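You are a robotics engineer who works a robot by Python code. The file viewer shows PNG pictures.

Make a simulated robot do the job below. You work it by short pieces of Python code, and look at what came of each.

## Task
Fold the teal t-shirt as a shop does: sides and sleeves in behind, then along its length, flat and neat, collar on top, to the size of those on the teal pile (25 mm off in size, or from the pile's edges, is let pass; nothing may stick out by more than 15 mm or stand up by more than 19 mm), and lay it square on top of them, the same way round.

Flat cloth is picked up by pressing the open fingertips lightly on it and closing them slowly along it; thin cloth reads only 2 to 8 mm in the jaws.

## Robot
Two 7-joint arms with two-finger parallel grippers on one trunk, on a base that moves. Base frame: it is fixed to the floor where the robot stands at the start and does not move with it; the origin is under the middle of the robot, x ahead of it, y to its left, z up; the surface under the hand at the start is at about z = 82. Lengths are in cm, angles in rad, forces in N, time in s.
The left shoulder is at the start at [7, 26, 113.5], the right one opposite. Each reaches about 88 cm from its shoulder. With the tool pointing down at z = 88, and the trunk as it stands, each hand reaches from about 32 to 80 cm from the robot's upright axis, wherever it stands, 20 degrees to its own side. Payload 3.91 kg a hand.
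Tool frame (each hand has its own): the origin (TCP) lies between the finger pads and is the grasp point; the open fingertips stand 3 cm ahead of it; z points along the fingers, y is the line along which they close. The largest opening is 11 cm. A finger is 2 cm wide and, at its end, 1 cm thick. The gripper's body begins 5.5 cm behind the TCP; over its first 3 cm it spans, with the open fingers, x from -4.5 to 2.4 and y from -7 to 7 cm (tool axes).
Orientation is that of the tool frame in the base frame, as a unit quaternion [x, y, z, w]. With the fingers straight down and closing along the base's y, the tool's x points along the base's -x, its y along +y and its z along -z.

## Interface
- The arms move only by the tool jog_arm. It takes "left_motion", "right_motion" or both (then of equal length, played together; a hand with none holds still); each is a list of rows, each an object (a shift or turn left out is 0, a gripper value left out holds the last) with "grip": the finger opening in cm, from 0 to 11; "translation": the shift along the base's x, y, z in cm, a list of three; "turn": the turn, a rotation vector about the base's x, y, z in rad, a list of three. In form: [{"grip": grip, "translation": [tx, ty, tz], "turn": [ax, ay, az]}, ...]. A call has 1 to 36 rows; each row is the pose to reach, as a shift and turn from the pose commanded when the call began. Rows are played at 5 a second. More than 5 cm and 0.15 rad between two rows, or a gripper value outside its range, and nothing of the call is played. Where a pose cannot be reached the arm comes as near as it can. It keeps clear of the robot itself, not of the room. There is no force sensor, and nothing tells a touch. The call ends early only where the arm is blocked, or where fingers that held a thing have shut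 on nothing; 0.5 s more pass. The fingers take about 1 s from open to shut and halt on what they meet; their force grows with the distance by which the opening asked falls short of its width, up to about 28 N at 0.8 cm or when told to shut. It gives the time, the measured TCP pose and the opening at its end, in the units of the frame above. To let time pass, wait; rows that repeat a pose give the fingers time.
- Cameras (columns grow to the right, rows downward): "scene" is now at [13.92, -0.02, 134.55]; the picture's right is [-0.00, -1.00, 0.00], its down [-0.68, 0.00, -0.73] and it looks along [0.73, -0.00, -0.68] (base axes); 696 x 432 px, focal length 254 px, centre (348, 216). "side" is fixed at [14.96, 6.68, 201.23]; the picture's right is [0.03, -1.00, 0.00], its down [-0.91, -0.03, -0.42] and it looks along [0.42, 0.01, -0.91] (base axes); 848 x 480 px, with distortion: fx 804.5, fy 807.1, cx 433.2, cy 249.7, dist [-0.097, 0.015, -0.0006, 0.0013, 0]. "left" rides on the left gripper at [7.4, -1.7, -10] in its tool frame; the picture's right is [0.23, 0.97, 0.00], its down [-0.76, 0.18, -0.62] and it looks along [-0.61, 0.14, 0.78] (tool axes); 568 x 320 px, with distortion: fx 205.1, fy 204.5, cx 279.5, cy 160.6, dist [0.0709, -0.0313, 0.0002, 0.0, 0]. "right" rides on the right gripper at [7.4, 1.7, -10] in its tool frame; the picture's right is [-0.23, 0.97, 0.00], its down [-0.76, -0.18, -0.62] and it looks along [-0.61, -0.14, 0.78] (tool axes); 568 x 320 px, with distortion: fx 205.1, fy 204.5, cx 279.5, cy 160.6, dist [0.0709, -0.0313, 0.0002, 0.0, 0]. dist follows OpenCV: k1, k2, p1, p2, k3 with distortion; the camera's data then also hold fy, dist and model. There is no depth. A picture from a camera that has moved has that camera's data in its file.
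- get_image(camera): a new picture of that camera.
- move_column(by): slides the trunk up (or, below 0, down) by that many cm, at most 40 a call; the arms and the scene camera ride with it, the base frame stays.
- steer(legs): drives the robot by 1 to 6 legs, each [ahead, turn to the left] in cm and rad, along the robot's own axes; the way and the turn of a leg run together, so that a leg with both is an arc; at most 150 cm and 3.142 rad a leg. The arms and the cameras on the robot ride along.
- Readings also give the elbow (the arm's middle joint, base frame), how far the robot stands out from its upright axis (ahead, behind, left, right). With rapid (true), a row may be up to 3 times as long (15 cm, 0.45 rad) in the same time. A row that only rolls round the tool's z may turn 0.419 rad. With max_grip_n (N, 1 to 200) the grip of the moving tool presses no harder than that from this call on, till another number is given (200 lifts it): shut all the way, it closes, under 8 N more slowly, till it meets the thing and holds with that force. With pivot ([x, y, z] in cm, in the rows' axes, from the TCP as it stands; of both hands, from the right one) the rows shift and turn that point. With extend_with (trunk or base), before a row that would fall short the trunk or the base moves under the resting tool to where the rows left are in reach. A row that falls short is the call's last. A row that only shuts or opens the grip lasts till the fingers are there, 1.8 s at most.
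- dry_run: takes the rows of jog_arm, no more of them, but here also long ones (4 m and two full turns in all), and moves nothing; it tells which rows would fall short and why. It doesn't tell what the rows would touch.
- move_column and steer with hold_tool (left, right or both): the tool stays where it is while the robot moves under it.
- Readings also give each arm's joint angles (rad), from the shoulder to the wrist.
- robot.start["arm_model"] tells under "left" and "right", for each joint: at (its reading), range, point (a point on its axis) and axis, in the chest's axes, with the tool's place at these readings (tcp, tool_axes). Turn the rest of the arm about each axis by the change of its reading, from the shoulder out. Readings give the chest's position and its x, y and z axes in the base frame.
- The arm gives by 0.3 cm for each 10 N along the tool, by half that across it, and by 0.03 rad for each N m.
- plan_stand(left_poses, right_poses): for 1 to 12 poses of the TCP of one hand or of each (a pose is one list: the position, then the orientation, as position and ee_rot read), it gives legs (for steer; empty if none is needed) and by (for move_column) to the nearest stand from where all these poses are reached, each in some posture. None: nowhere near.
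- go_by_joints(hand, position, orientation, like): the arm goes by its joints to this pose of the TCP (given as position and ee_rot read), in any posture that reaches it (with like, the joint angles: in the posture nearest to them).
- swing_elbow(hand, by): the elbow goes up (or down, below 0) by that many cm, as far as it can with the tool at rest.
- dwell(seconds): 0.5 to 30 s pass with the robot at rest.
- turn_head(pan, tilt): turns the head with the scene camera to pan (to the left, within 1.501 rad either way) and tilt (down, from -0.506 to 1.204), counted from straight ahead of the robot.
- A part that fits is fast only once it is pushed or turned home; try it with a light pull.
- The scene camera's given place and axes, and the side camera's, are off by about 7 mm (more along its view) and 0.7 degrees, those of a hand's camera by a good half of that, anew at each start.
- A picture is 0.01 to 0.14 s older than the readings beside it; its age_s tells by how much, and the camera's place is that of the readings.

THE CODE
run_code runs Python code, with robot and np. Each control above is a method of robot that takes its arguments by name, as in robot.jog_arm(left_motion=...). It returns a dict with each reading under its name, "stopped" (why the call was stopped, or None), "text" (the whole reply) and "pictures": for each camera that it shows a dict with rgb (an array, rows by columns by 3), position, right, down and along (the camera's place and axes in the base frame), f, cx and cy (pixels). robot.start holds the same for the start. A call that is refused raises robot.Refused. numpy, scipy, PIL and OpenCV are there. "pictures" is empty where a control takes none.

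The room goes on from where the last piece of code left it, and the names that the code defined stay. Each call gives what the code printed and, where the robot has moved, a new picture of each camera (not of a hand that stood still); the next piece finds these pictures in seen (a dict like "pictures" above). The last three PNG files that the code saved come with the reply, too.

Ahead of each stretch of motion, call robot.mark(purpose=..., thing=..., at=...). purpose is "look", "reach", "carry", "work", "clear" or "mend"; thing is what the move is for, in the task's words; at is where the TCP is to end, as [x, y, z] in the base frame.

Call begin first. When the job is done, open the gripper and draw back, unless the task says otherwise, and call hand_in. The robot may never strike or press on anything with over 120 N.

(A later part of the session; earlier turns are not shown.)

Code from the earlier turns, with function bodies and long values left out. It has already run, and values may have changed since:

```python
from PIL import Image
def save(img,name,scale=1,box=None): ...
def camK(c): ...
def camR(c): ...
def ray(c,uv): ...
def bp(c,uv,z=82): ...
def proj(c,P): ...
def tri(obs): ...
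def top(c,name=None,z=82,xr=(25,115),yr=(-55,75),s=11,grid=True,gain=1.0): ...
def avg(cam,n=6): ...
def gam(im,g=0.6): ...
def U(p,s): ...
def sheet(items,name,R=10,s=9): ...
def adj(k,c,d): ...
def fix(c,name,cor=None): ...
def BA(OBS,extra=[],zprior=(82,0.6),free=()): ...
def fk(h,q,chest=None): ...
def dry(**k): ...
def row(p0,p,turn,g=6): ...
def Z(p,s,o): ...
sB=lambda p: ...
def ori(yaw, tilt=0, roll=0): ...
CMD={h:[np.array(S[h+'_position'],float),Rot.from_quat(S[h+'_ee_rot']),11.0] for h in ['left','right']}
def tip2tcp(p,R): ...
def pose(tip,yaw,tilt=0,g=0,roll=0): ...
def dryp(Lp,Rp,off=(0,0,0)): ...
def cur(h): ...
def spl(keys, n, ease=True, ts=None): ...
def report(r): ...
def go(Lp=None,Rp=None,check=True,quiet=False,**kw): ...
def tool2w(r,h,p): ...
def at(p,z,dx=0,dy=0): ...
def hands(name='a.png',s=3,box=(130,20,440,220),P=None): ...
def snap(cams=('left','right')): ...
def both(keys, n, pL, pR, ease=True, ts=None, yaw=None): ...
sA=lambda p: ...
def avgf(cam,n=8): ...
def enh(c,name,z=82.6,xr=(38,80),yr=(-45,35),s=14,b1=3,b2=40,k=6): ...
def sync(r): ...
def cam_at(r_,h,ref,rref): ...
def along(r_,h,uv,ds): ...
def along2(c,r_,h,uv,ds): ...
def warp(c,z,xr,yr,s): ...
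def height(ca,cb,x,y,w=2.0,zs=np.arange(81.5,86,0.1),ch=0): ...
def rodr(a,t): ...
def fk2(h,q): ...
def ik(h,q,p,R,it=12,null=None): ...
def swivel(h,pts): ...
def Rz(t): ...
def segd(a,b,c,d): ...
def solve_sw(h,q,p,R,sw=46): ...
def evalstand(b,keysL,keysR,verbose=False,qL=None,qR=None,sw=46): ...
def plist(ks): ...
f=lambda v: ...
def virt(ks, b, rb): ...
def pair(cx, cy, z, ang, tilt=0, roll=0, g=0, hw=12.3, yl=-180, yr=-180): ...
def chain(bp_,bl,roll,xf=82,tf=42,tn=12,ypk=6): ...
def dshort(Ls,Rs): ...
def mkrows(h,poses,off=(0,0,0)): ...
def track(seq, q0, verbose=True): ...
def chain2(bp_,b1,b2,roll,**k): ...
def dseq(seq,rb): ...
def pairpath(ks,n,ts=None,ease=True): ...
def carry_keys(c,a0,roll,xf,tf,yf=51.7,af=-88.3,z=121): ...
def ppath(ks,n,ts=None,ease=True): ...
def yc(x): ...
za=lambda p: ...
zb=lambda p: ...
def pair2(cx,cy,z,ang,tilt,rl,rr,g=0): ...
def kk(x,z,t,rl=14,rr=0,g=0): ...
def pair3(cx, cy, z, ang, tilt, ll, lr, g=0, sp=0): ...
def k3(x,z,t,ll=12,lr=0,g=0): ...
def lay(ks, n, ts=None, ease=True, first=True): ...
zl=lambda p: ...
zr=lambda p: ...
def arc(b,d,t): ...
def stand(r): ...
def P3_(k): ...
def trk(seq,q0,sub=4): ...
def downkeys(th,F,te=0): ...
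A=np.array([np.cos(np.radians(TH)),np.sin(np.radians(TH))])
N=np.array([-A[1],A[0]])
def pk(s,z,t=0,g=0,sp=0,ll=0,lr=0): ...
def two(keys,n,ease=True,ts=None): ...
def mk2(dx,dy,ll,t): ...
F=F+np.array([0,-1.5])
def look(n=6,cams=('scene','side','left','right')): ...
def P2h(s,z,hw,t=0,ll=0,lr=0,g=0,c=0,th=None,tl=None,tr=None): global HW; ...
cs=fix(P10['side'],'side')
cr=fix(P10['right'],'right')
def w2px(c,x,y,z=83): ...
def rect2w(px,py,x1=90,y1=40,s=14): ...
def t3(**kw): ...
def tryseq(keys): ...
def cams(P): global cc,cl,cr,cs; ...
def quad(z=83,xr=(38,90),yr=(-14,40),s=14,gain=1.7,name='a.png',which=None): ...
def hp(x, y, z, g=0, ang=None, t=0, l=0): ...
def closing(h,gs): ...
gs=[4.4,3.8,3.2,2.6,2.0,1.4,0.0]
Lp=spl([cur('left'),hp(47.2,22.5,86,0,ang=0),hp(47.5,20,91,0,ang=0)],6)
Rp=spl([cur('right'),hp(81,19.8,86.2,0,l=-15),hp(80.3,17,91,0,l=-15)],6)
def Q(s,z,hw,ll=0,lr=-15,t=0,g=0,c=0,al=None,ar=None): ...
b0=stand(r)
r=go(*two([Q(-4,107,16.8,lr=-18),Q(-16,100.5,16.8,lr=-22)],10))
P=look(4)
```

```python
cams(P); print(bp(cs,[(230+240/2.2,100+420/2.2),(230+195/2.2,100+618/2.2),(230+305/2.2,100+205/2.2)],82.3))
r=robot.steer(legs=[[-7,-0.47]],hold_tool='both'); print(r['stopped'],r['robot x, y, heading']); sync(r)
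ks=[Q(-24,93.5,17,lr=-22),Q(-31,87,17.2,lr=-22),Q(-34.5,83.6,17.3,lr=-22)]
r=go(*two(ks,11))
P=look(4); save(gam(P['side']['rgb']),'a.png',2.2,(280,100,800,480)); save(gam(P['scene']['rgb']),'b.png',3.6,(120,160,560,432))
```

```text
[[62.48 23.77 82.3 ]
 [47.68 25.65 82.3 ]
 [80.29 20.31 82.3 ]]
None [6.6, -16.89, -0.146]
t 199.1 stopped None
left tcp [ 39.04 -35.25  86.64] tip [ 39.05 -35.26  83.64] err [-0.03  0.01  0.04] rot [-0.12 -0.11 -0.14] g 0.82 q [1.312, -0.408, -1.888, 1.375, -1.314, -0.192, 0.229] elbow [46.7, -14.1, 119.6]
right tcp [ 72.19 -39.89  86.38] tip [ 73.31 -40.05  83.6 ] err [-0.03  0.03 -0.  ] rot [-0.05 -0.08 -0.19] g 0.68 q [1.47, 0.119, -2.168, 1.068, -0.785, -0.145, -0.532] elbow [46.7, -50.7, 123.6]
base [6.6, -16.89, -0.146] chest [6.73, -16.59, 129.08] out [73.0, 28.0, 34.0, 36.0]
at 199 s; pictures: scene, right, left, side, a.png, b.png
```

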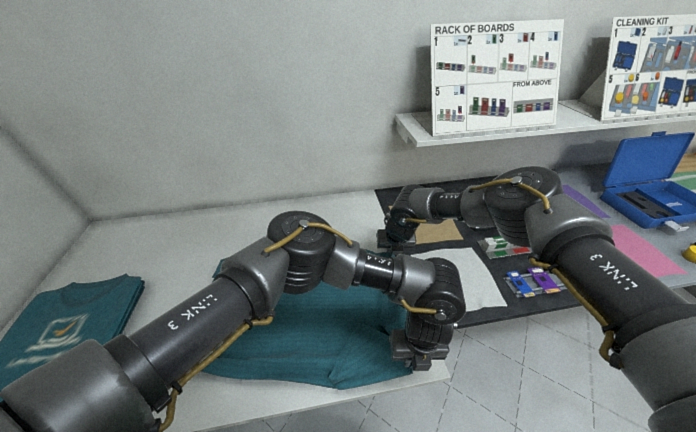

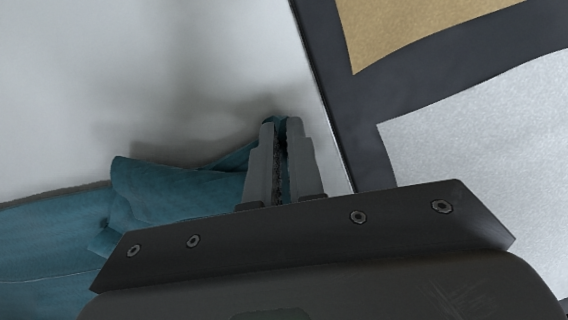

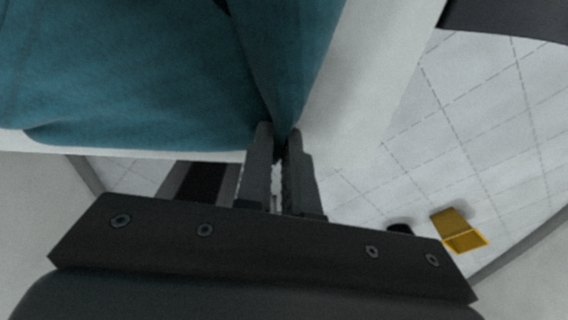

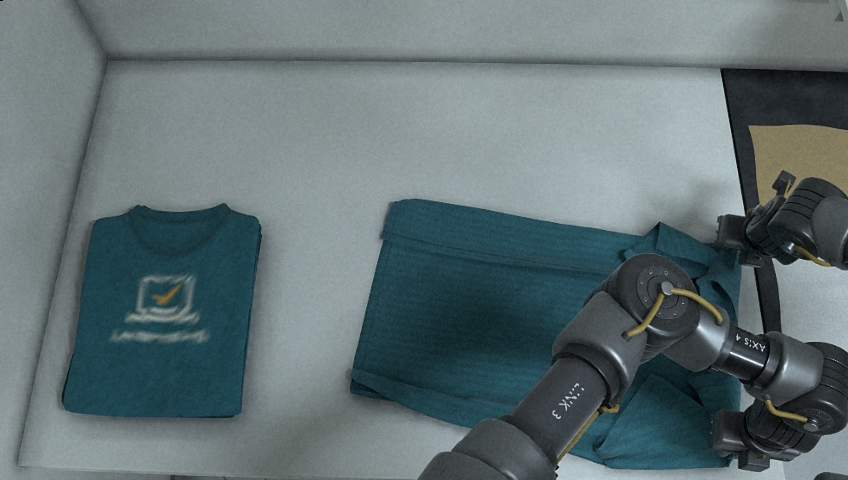

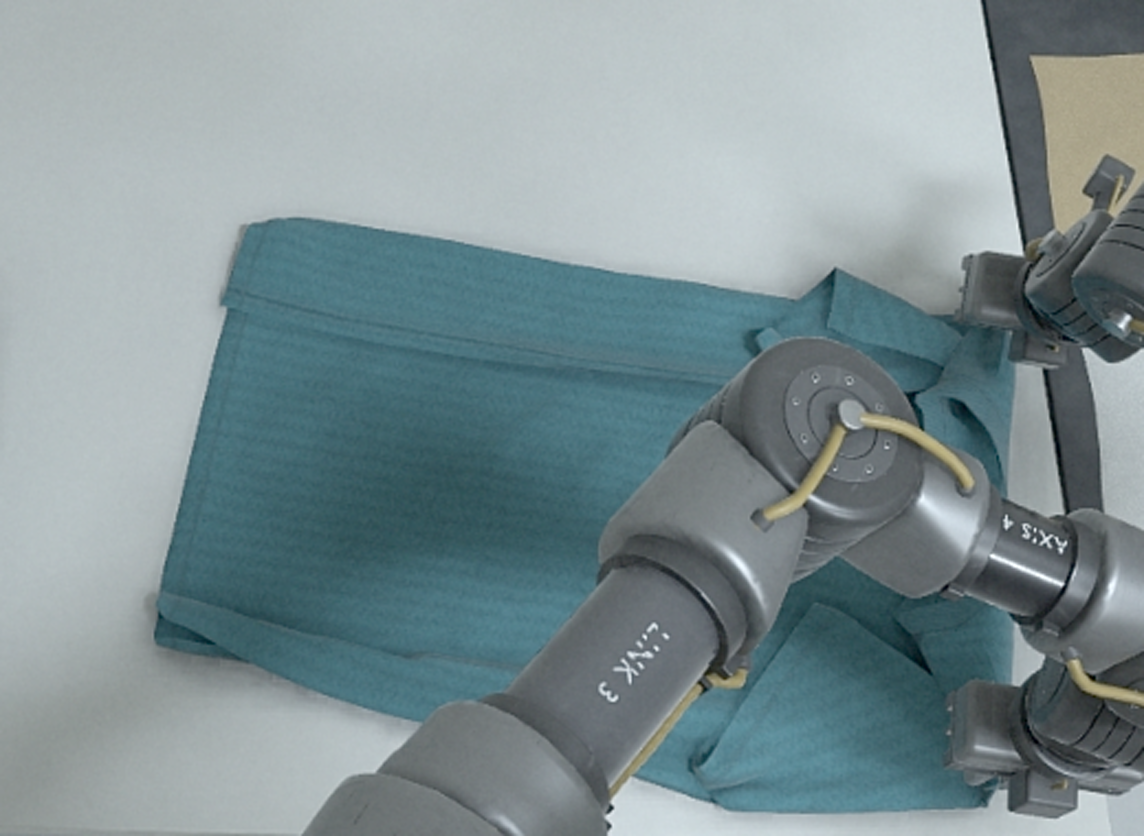

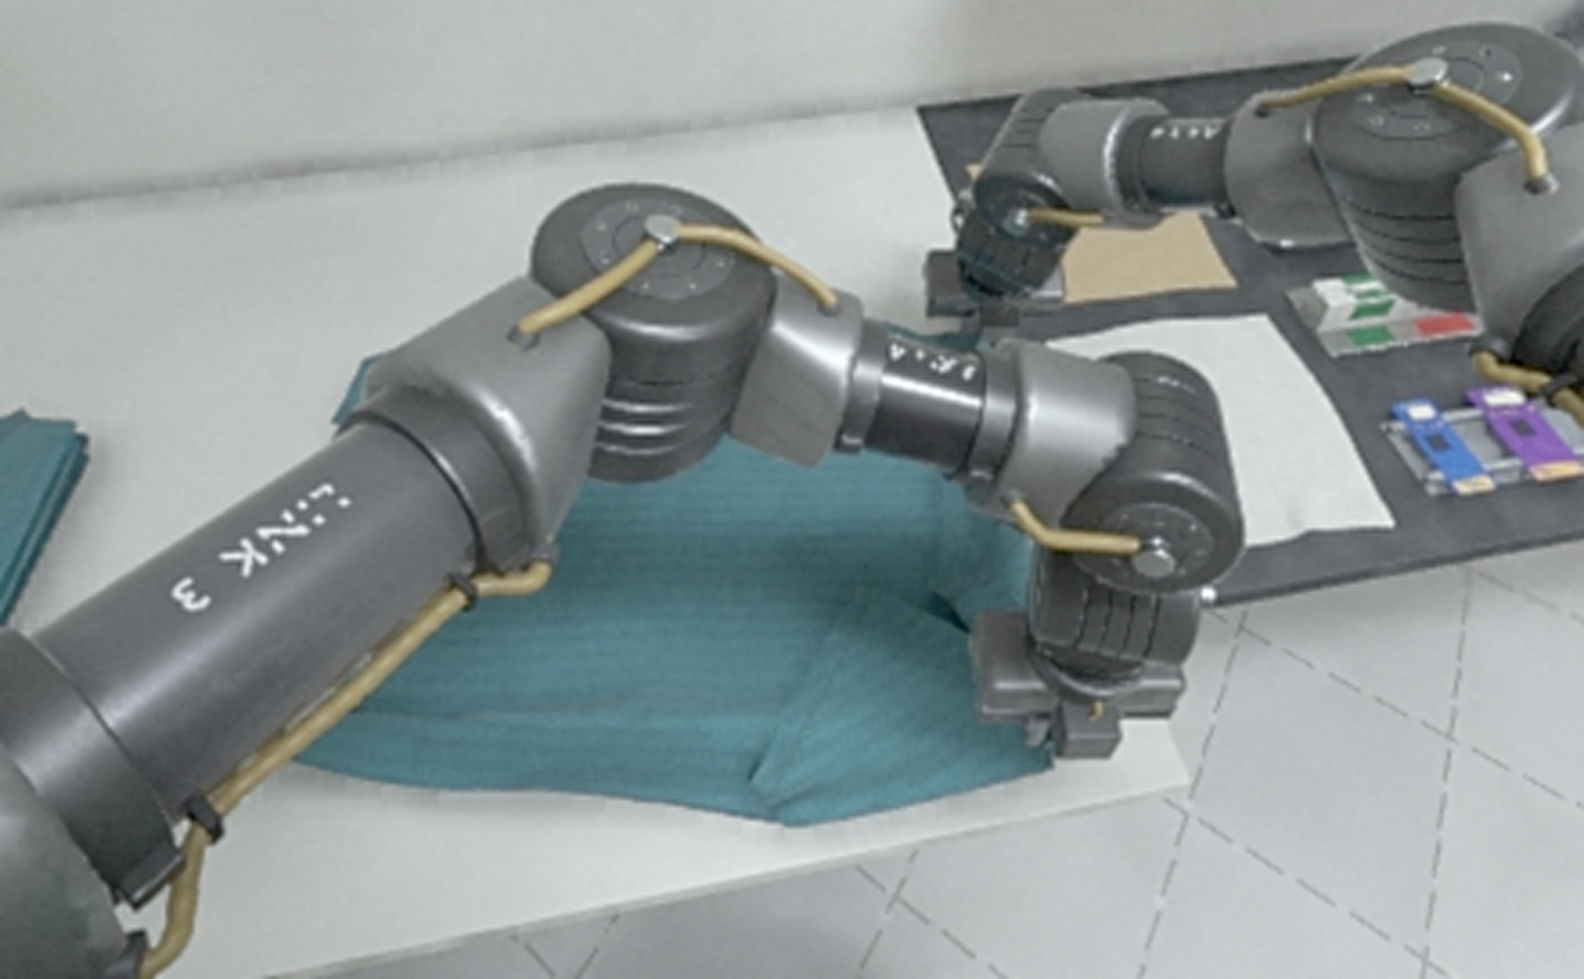

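```python
L0,R0c=cur('left'),cur('right')
o=[(L0[0],L0[1],3.0),(R0c[0],R0c[1],3.0)]
CMD['left'][2]=CMD['right'][2]=3.0
Lk=[hp(39,-35.8,88,4),hp(42,-22,97,4),hp(48,8,98,5)]
Rk=[hp(73.2,-40.5,88,4,l=-22),hp(68,-38,96,4,l=-15),hp(58,-34,99,5,l=-5)]
Lp=[o[0]]+spl([cur('left')]+Lk,16); Rp=[o[1]]+spl([cur('right')]+Rk,16)
print(dshort(Lp,Rp))
robot.mark(purpose='clear',thing='teal t-shirt',at=[48,8,101])
r=go(Lp,Rp)
P12=look(); cams(P12); save(gam(P12['side']['rgb']),'a.png',2.6,(320,150,800,480)); save(gam(P12['scene']['rgb']),'b.png',4.6,(160,220,480,420))
```

```text
every row is in reach
t 203.7 stopped None
left tcp [ 47.95   8.04 100.97] tip [47.95  8.03 97.97] err [-0.05  0.04 -0.03] rot [-0.11  0.01 -0.15] g 5.03 q [1.834, 0.841, -2.032, 2.4, -1.264, -0.072, -0.059] elbow [47.7, 30.3, 134.9]
right tcp [ 57.78 -33.88 101.98] tip [ 58.04 -33.91  98.99] err [ 0.04  0.08 -0.01] rot [ 0.13 -0.07 -0.26] g 4.9 q [1.773, 0.211, -1.927, 1.707, -1.227, 0.068, -0.087] elbow [45.8, -53.8, 135.6]
base [6.6, -16.89, -0.146] chest [6.75, -16.58, 129.12] out [62.0, 28.0, 60.0, 38.0]
at 204 s; pictures: scene, right, left, side, a.png, b.png
```

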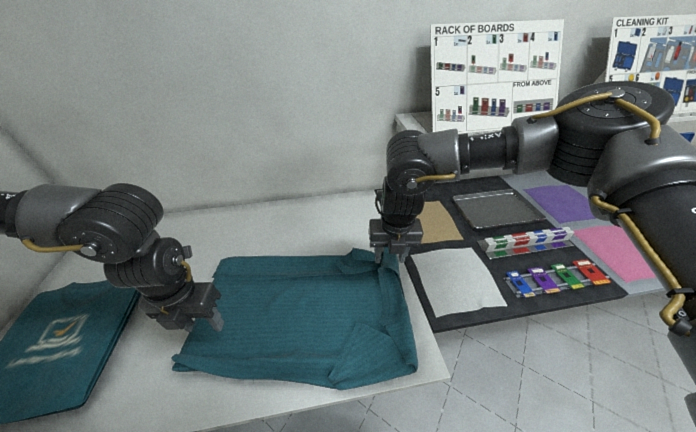

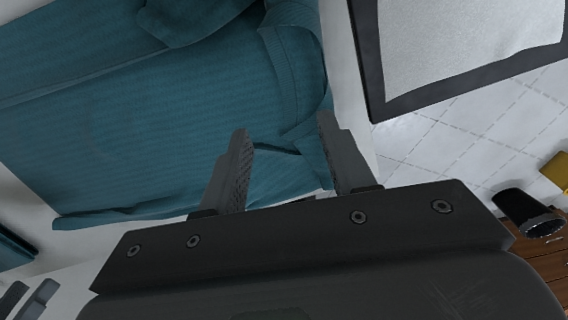

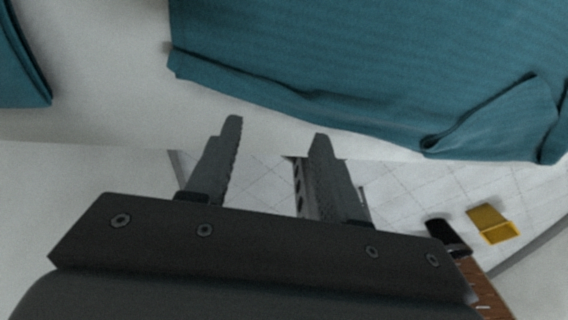

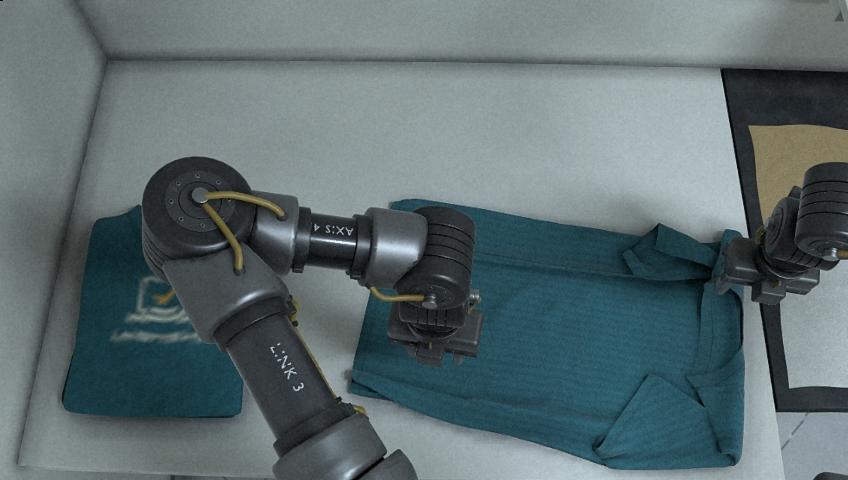

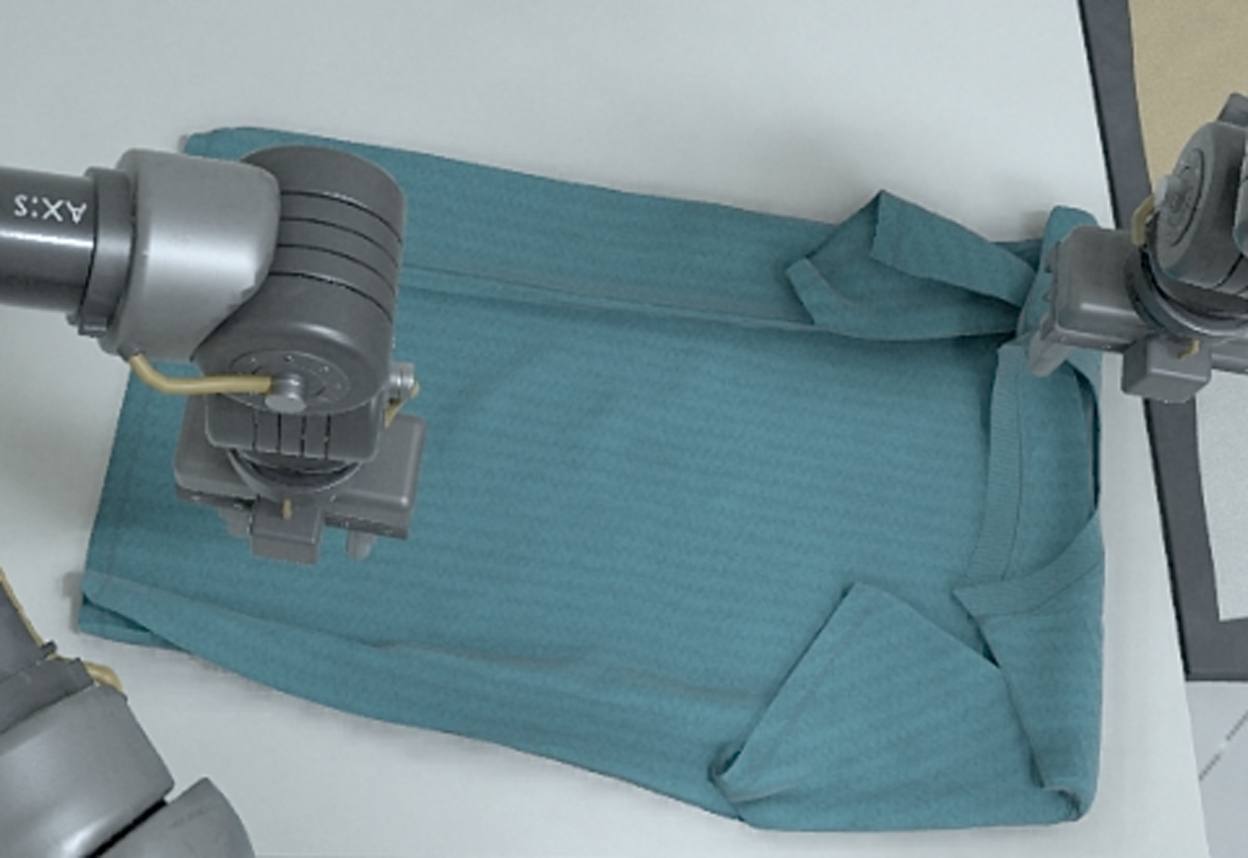

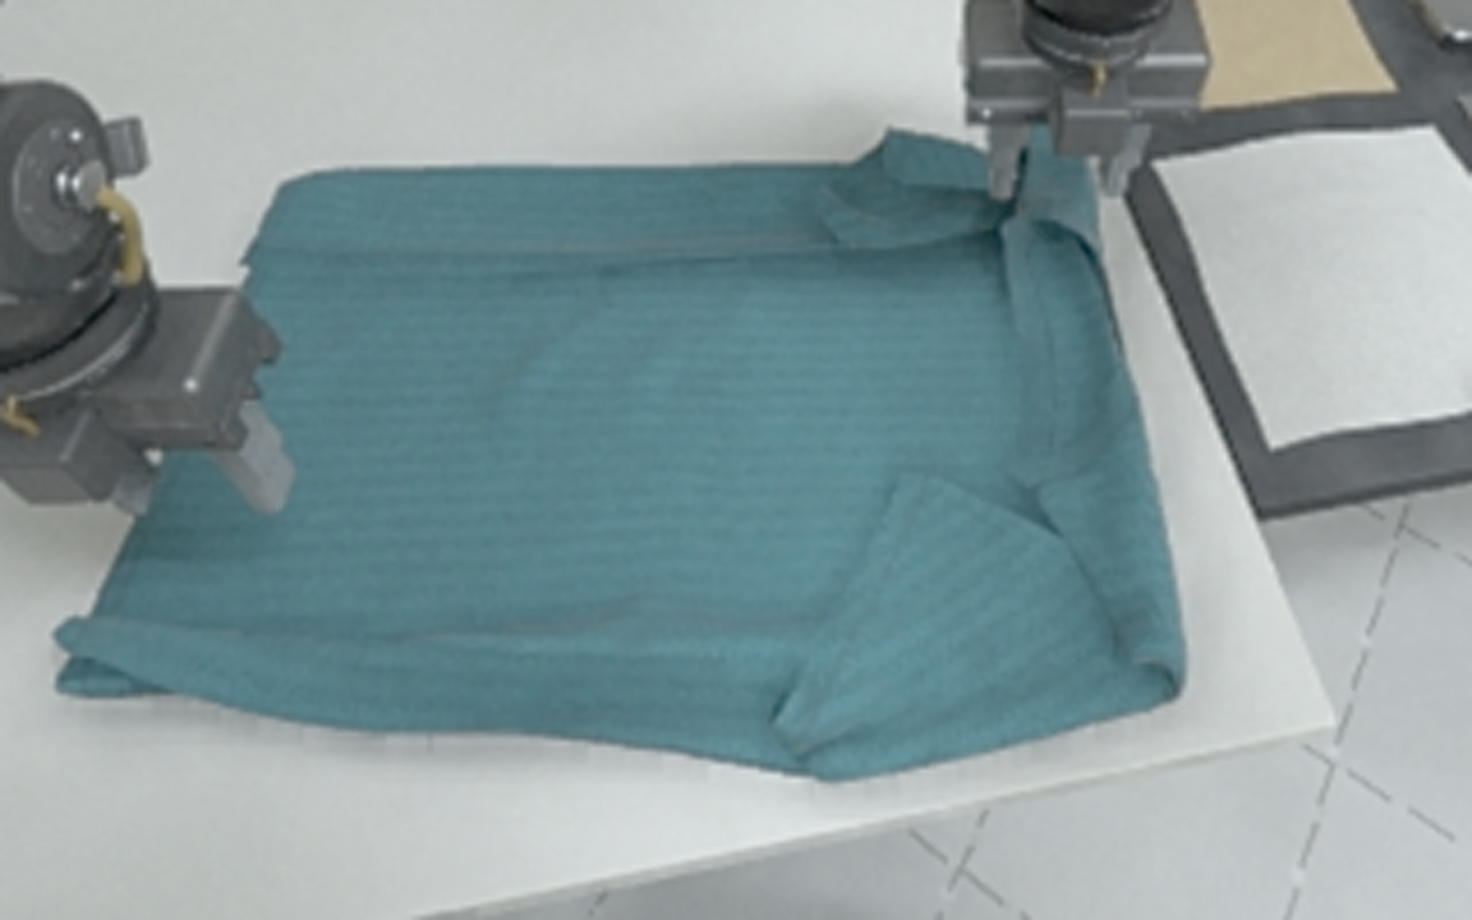

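```python
Image.fromarray(gam(top(cs,None,82.8,(32,86),(-48,26),20,gain=1.25),0.7)).save('a.png')
Image.fromarray(gam(top(cr,None,82.8,(32,86),(-48,26),20,gain=1.25),0.7)).save('b.png')
save(gam(P12['left']['rgb'],0.5),'c.png',4,(140,0,568,180))
```

```text
at 204 s; pictures: a.png, b.png, c.png
```

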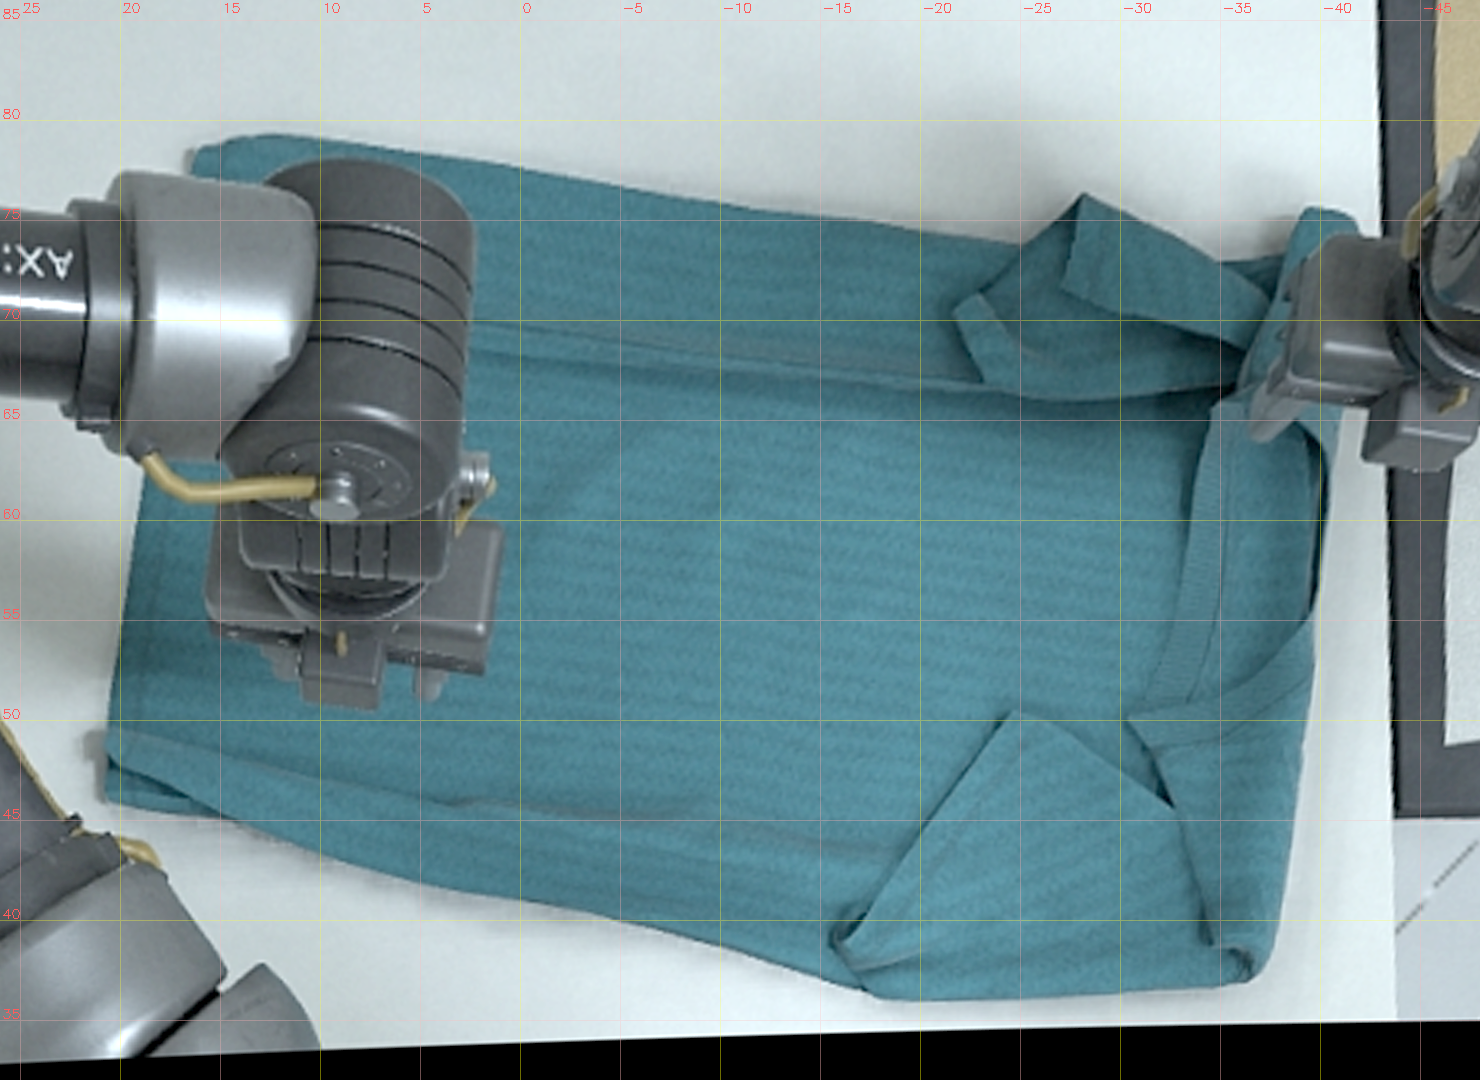

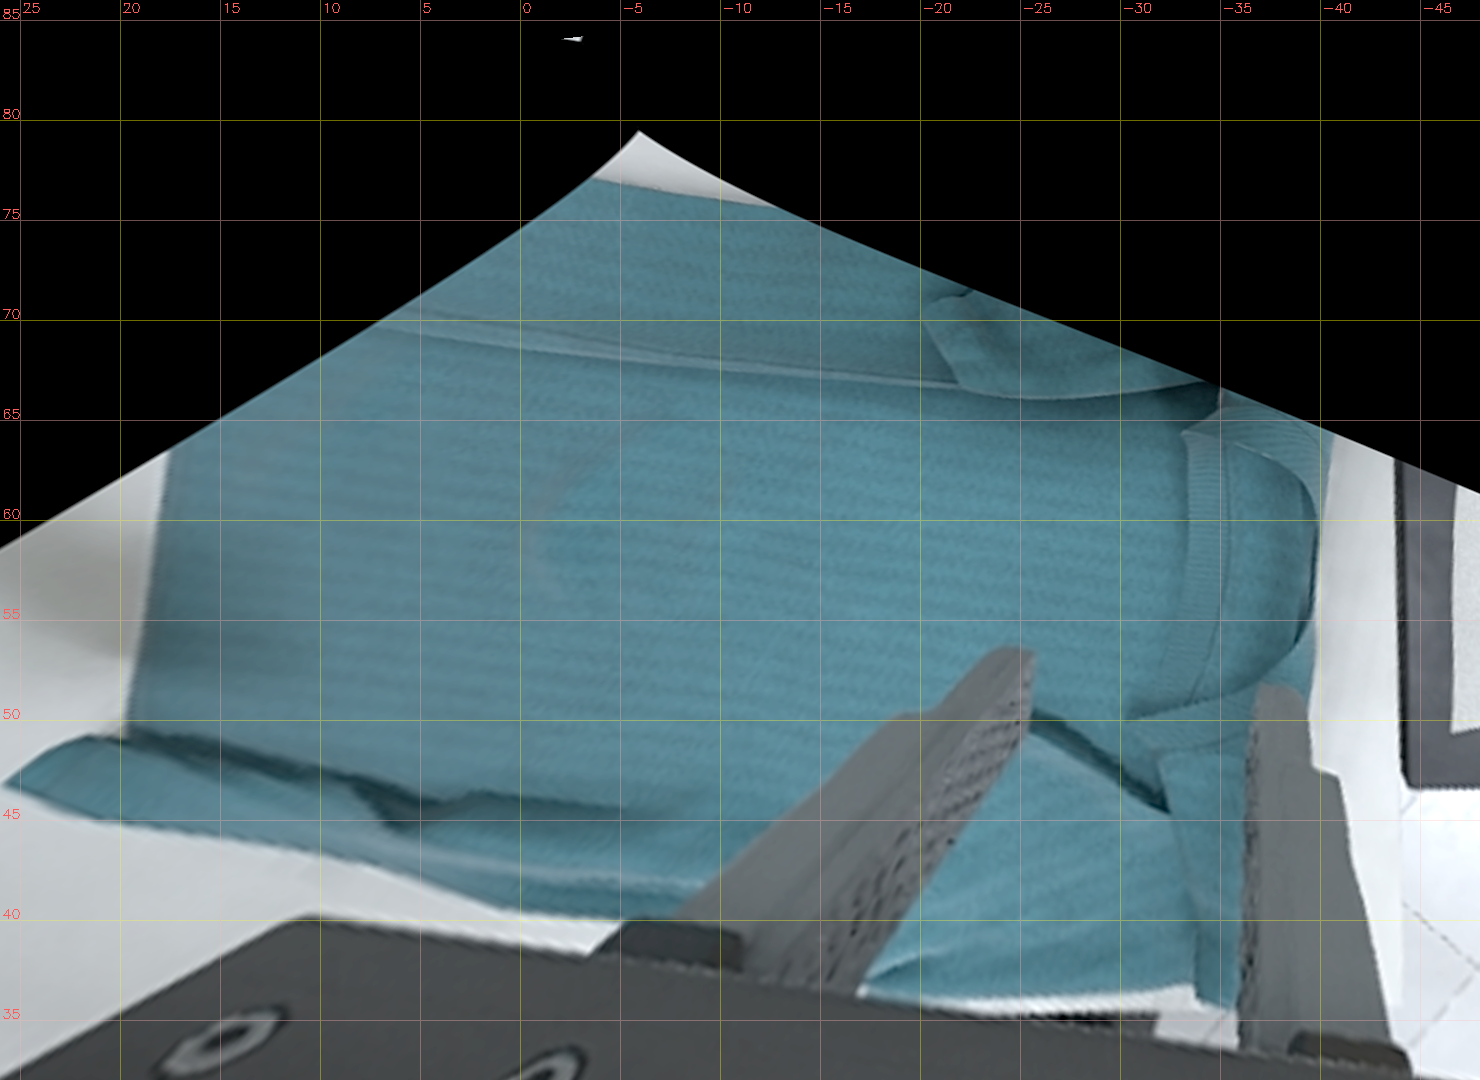

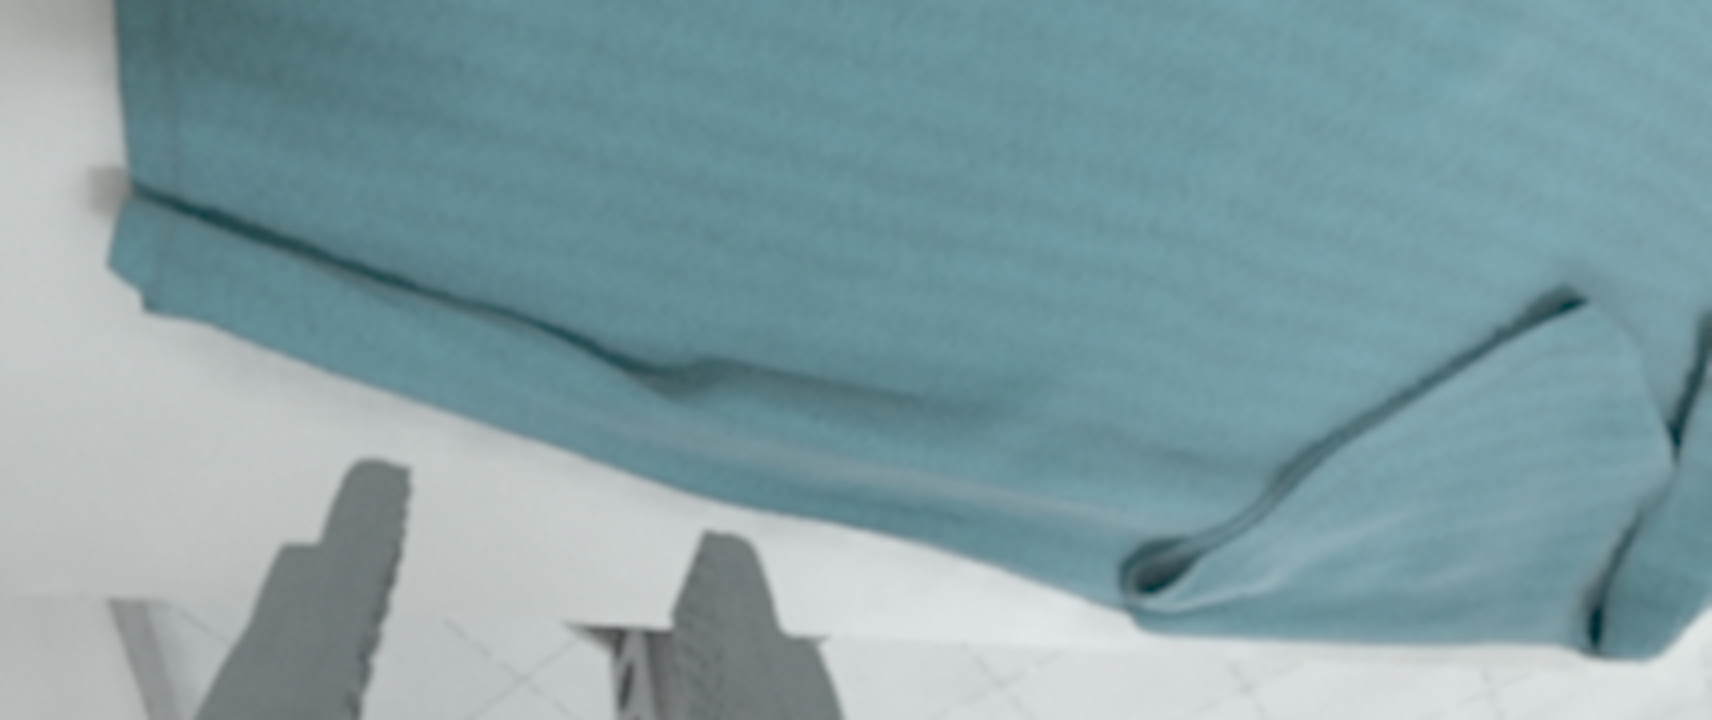

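```python
TH=82.4; A=np.array([np.cos(np.radians(TH)),np.sin(np.radians(TH))]); N=np.array([-A[1],A[0]])
H0=np.array([64.4,18.5])   # hem centre
D=np.array([2.0,10.0])
def uv(u,v,H=None): return (H0+D if H is None else H)-v*A+u*N     # u>0: near side
b0=stand(r)
def X(p,z,g=0,ang=82,t=0,l=0): return hp(p[0],p[1],z,g,ang=ang,t=t,l=l)
for leg in [(8,0.15),(10,0.2),(12,0.2),(10,0.3),(13,0.3)]:
    B=arc(b0,*leg)
    keys=[([X(uv(0,9,H0),90,8,40),X(uv(0,42,H0),90,8,40)],B),([X(uv(0,9,H0),82.1,8),X(uv(0,42,H0),82.1,8)],B),([X(uv(0,9),82.1,8),X(uv(0,42),82.1,8)],B),
      ([X(uv(0,9),82.1,8),X(uv(0,72),82.3,8)],B),([X(uv(17,1),83,5),X(uv(7,44),82.5,5)],B),([X(uv(13,1),93),X(uv(12,50),104)],B),([X(uv(3,1),83),X(uv(-10,52),83)],B),
      ([X(uv(-7,1),83),X(uv(-13,45),83)],B),([X(uv(-9,1),90),X(uv(-12,50),104)],B),([X(uv(-3,1),83),X(uv(10,52),83)],B)]
    print(leg,np.round(B,1),tryseq(keys))
```

```text
(8, 0.15) [ 14.6 -17.5   0.2   0. ] every row is in reach
(10, 0.2) [ 16.6 -17.3   3.1   0. ] every row is in reach
(12, 0.2) [ 18.6 -17.4   3.1   0. ] every row is in reach
(10, 0.3) [ 16.6 -16.9   8.8   0. ] every row is in reach
(13, 0.3) [ 19.6 -16.8   8.8   0. ] right: row 6 (row 6: joint 4 at its end; short by 0.6 cm and 0.0
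at 204 s; pictures: scene, side
```

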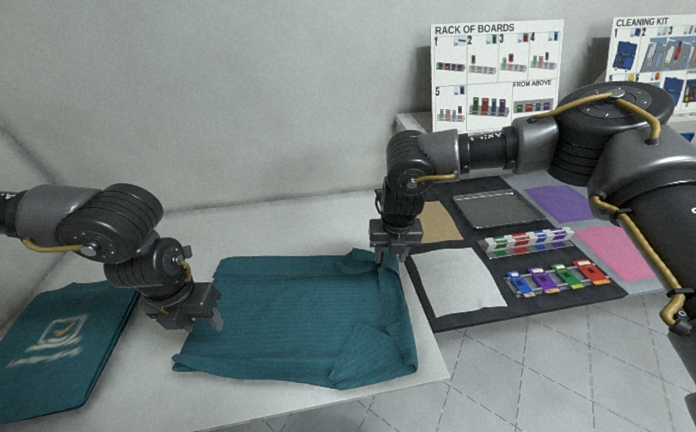

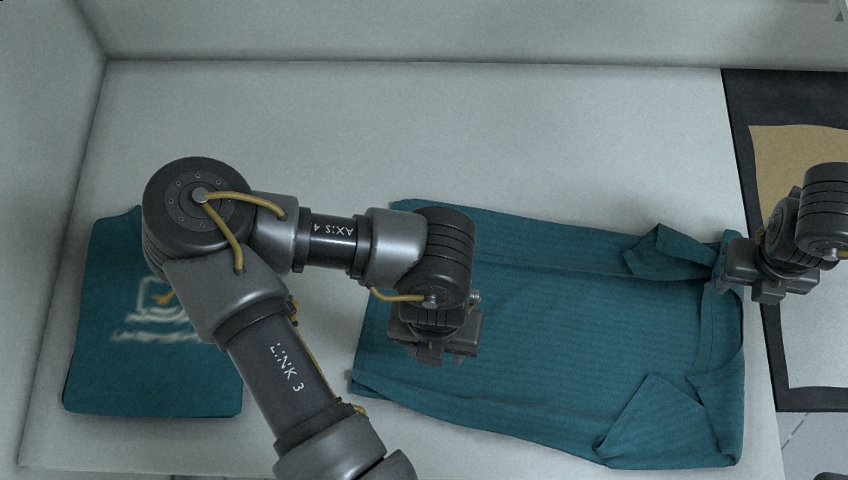

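```python
robot.mark(purpose='mend',thing='teal t-shirt: slide it clear of the table edge',at=[66,23.5,85.1])
r=robot.steer(legs=[[8,0.15]]); print(r['stopped'],r['robot x, y, heading']); sync(r)
pl=uv(-1,5,H0); pr=uv(0,47,H0)
Lp=spl([cur('left'),X(pl,89,10.5,75),X(pl,83,10.5)],15)+[X(pl,z,10.5) for z in (82.5,82.1)]
Rp=spl([cur('right'),X(pr,89,10,75),X(pr,83,10)],15)+[X(pr,z,10) for z in (82.5,82.1)]
r=go(Lp,Rp)
P=look(4); hands('a.png',s=1.6,box=(0,0,568,320),P=P)
```

```text
None [14.93, -17.06, 0.004]
t 209.1 stopped None
left tcp [64.89 13.51 85.3 ] tip [64.91 13.5  82.3 ] err [0.16 0.1  0.2 ] rot [-0.2  -0.47  0.13] g 10.51 q [1.449, 0.653, -2.025, 1.635, -1.042, -0.134, 0.826] elbow [52.9, 29.8, 123.8]
right tcp [ 58.35 -28.02  85.24] tip [ 58.35 -28.04  82.24] err [0.17 0.07 0.14] rot [-0.41 -0.05 -0.19] g 9.96 q [1.518, 0.173, -2.187, 1.799, -0.974, -0.182, -1.405] elbow [59.6, -46.9, 125.3]
base [14.91, -17.06, 0.004] chest [14.68, -17.2, 129.05] out [57.0, 28.0, 55.0, 37.0]
at 209 s; pictures: scene, right, left, side, a.png
```

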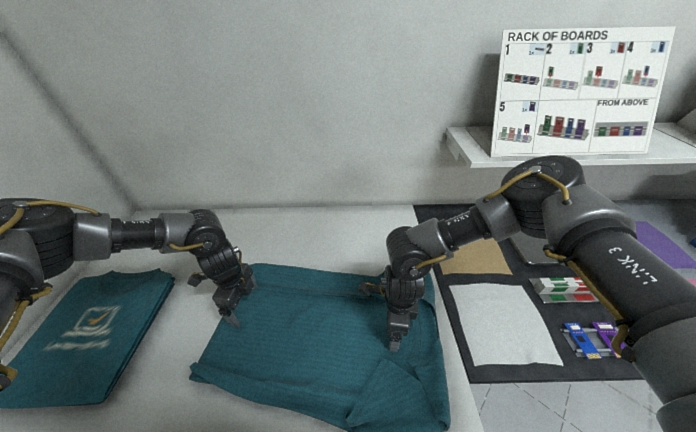

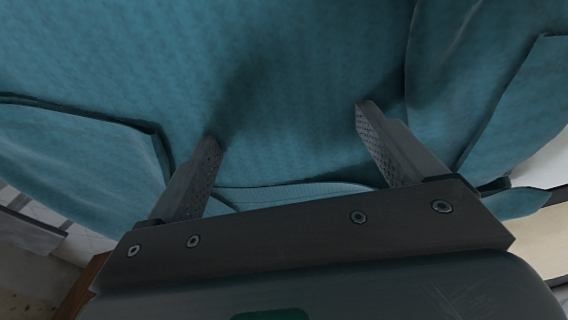

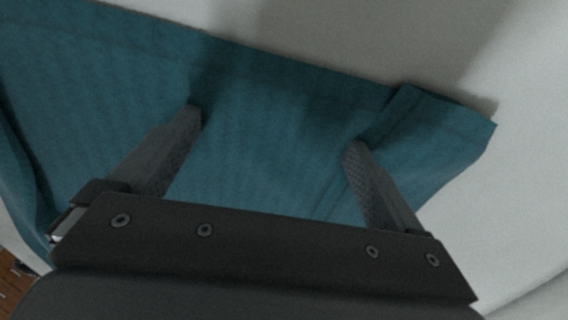

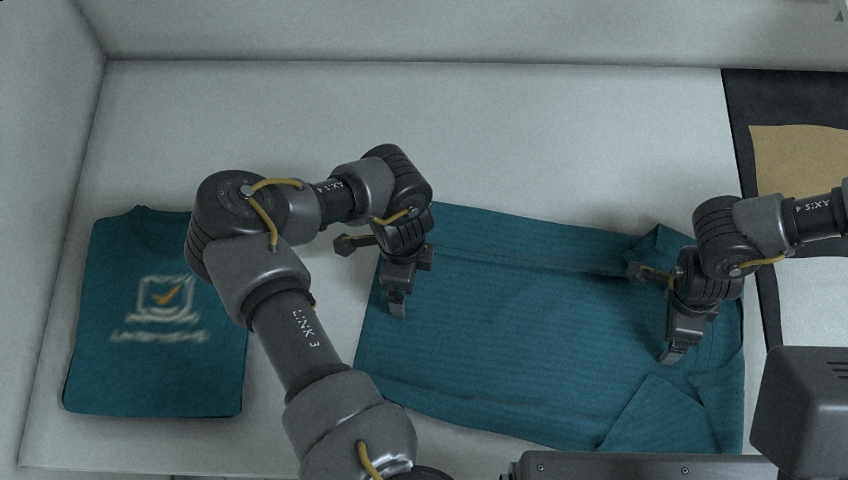

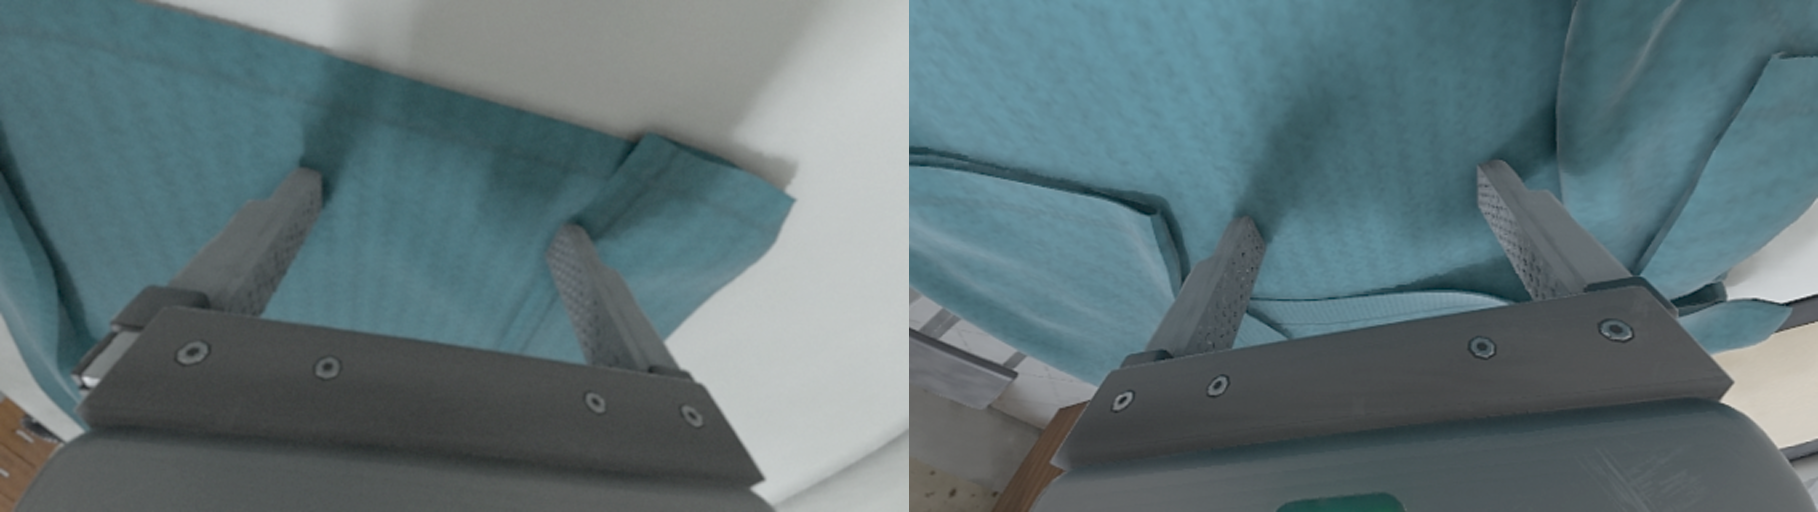

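```python
Lp=spl([cur('left'),X(pl+D,82.1,10.5)],9); Rp=spl([cur('right'),X(pr+D,82.1,10)],9)
r=go(Lp,Rp)
P=look(4); cams(P); Image.fromarray(gam(top(cs,None,82.8,(32,88),(-44,36),17,gain=1.25),0.7)).save('a.png')
```

```text
t 211.4 stopped None
left tcp [66.87 23.28 85.29] tip [66.89 23.26 82.29] err [ 0.14 -0.13  0.19] rot [-0.36 -0.46 -0.11] g 10.51 q [1.461, 0.787, -2.054, 1.464, -0.995, -0.019, 0.545] elbow [49.9, 33.9, 124.5]
right tcp [ 60.28 -18.1   85.24] tip [ 60.27 -18.12  82.24] err [ 0.1  -0.01  0.14] rot [-0.4   0.11 -0.19] g 9.96 q [1.496, -0.075, -2.142, 1.529, -1.011, -0.051, -1.381] elbow [59.3, -37.5, 124.6]
base [14.91, -17.06, 0.004] chest [14.74, -17.28, 129.04] out [59.0, 28.0, 59.0, 32.0]
at 211 s; pictures: scene, right, left, side, a.png
```

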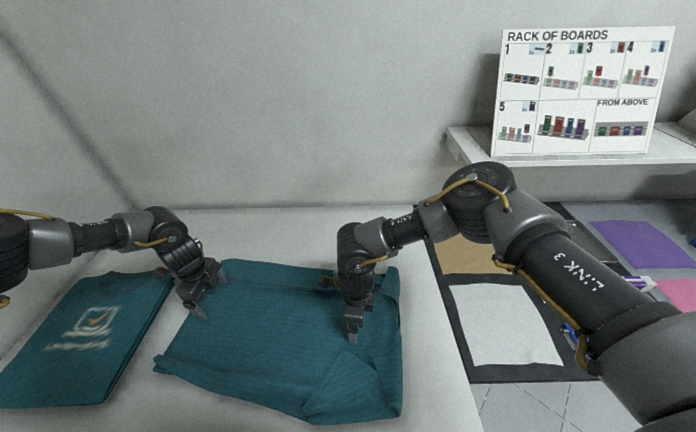

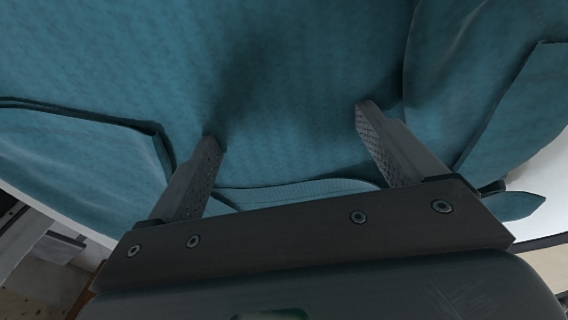

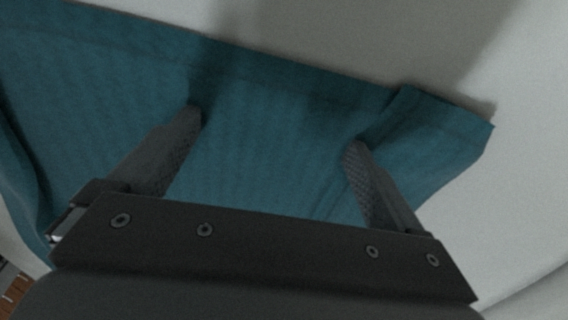

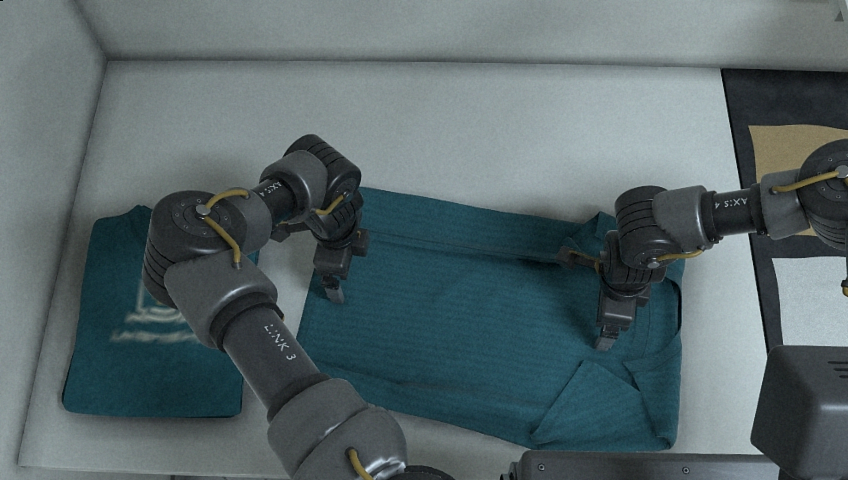

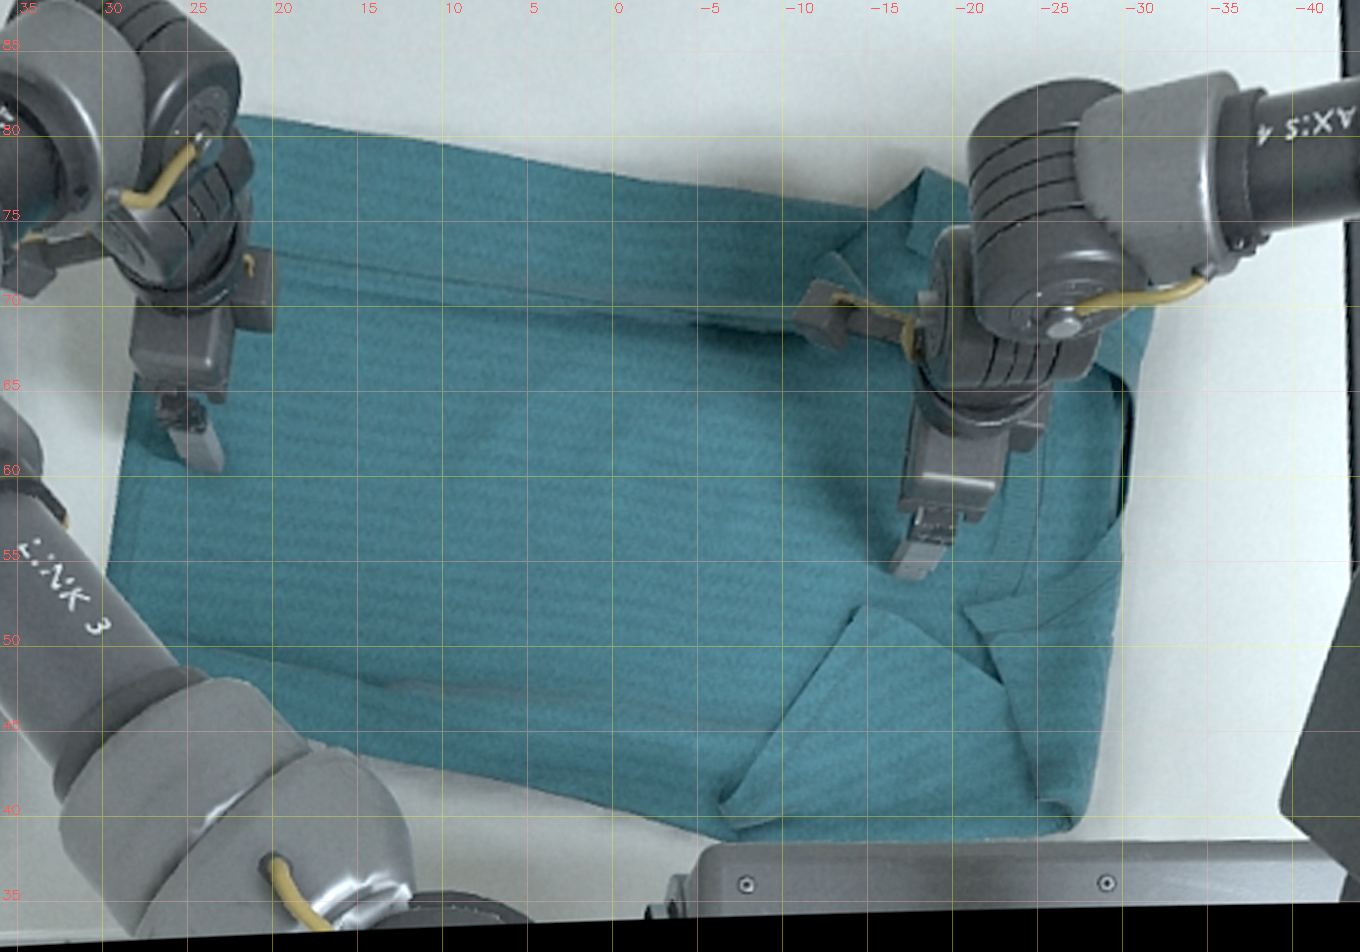

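```python
robot.mark(purpose='mend',thing='teal t-shirt: stroke the collar open',at=[57.4,-38,85.6])
ks=[(47.4,82.32,10.6),(49,82.32,11),(51,82.32,11),(53,82.32,11),(55,82.36,11),(57,82.42,11),(59,82.5,11),(61,82.55,11)]
Rp=[X(uv(0,v),z,g) for v,z,g in ks]
r=go(None,Rp)
P=look(4); cams(P); save(gam(P['right']['rgb']),'b.png',2.5);  save(gam(P['side']['rgb']),'a.png',4,(530,180,800,470))
```

```text
t 213.6 stopped None
left tcp [66.89 23.35 85.28] tip [66.91 23.33 82.28] err [ 0.16 -0.06  0.18] rot [-0.36 -0.46 -0.11] g 10.51 q [1.461, 0.787, -2.054, 1.466, -0.995, -0.021, 0.545] elbow [49.9, 33.9, 124.5]
right tcp [ 58.46 -31.91  85.47] tip [ 58.46 -31.92  82.47] err [ 0.13  0.05 -0.08] rot [-0.25 -0.06  0.13] g 10.95 q [1.51, 0.288, -2.162, 1.85, -1.0, -0.216, -1.48] elbow [58.9, -51.2, 125.1]
base [14.91, -17.06, 0.004] chest [14.77, -17.21, 129.05] out [59.0, 28.0, 59.0, 42.0]
at 214 s; pictures: scene, right, side, b.png, a.png
```

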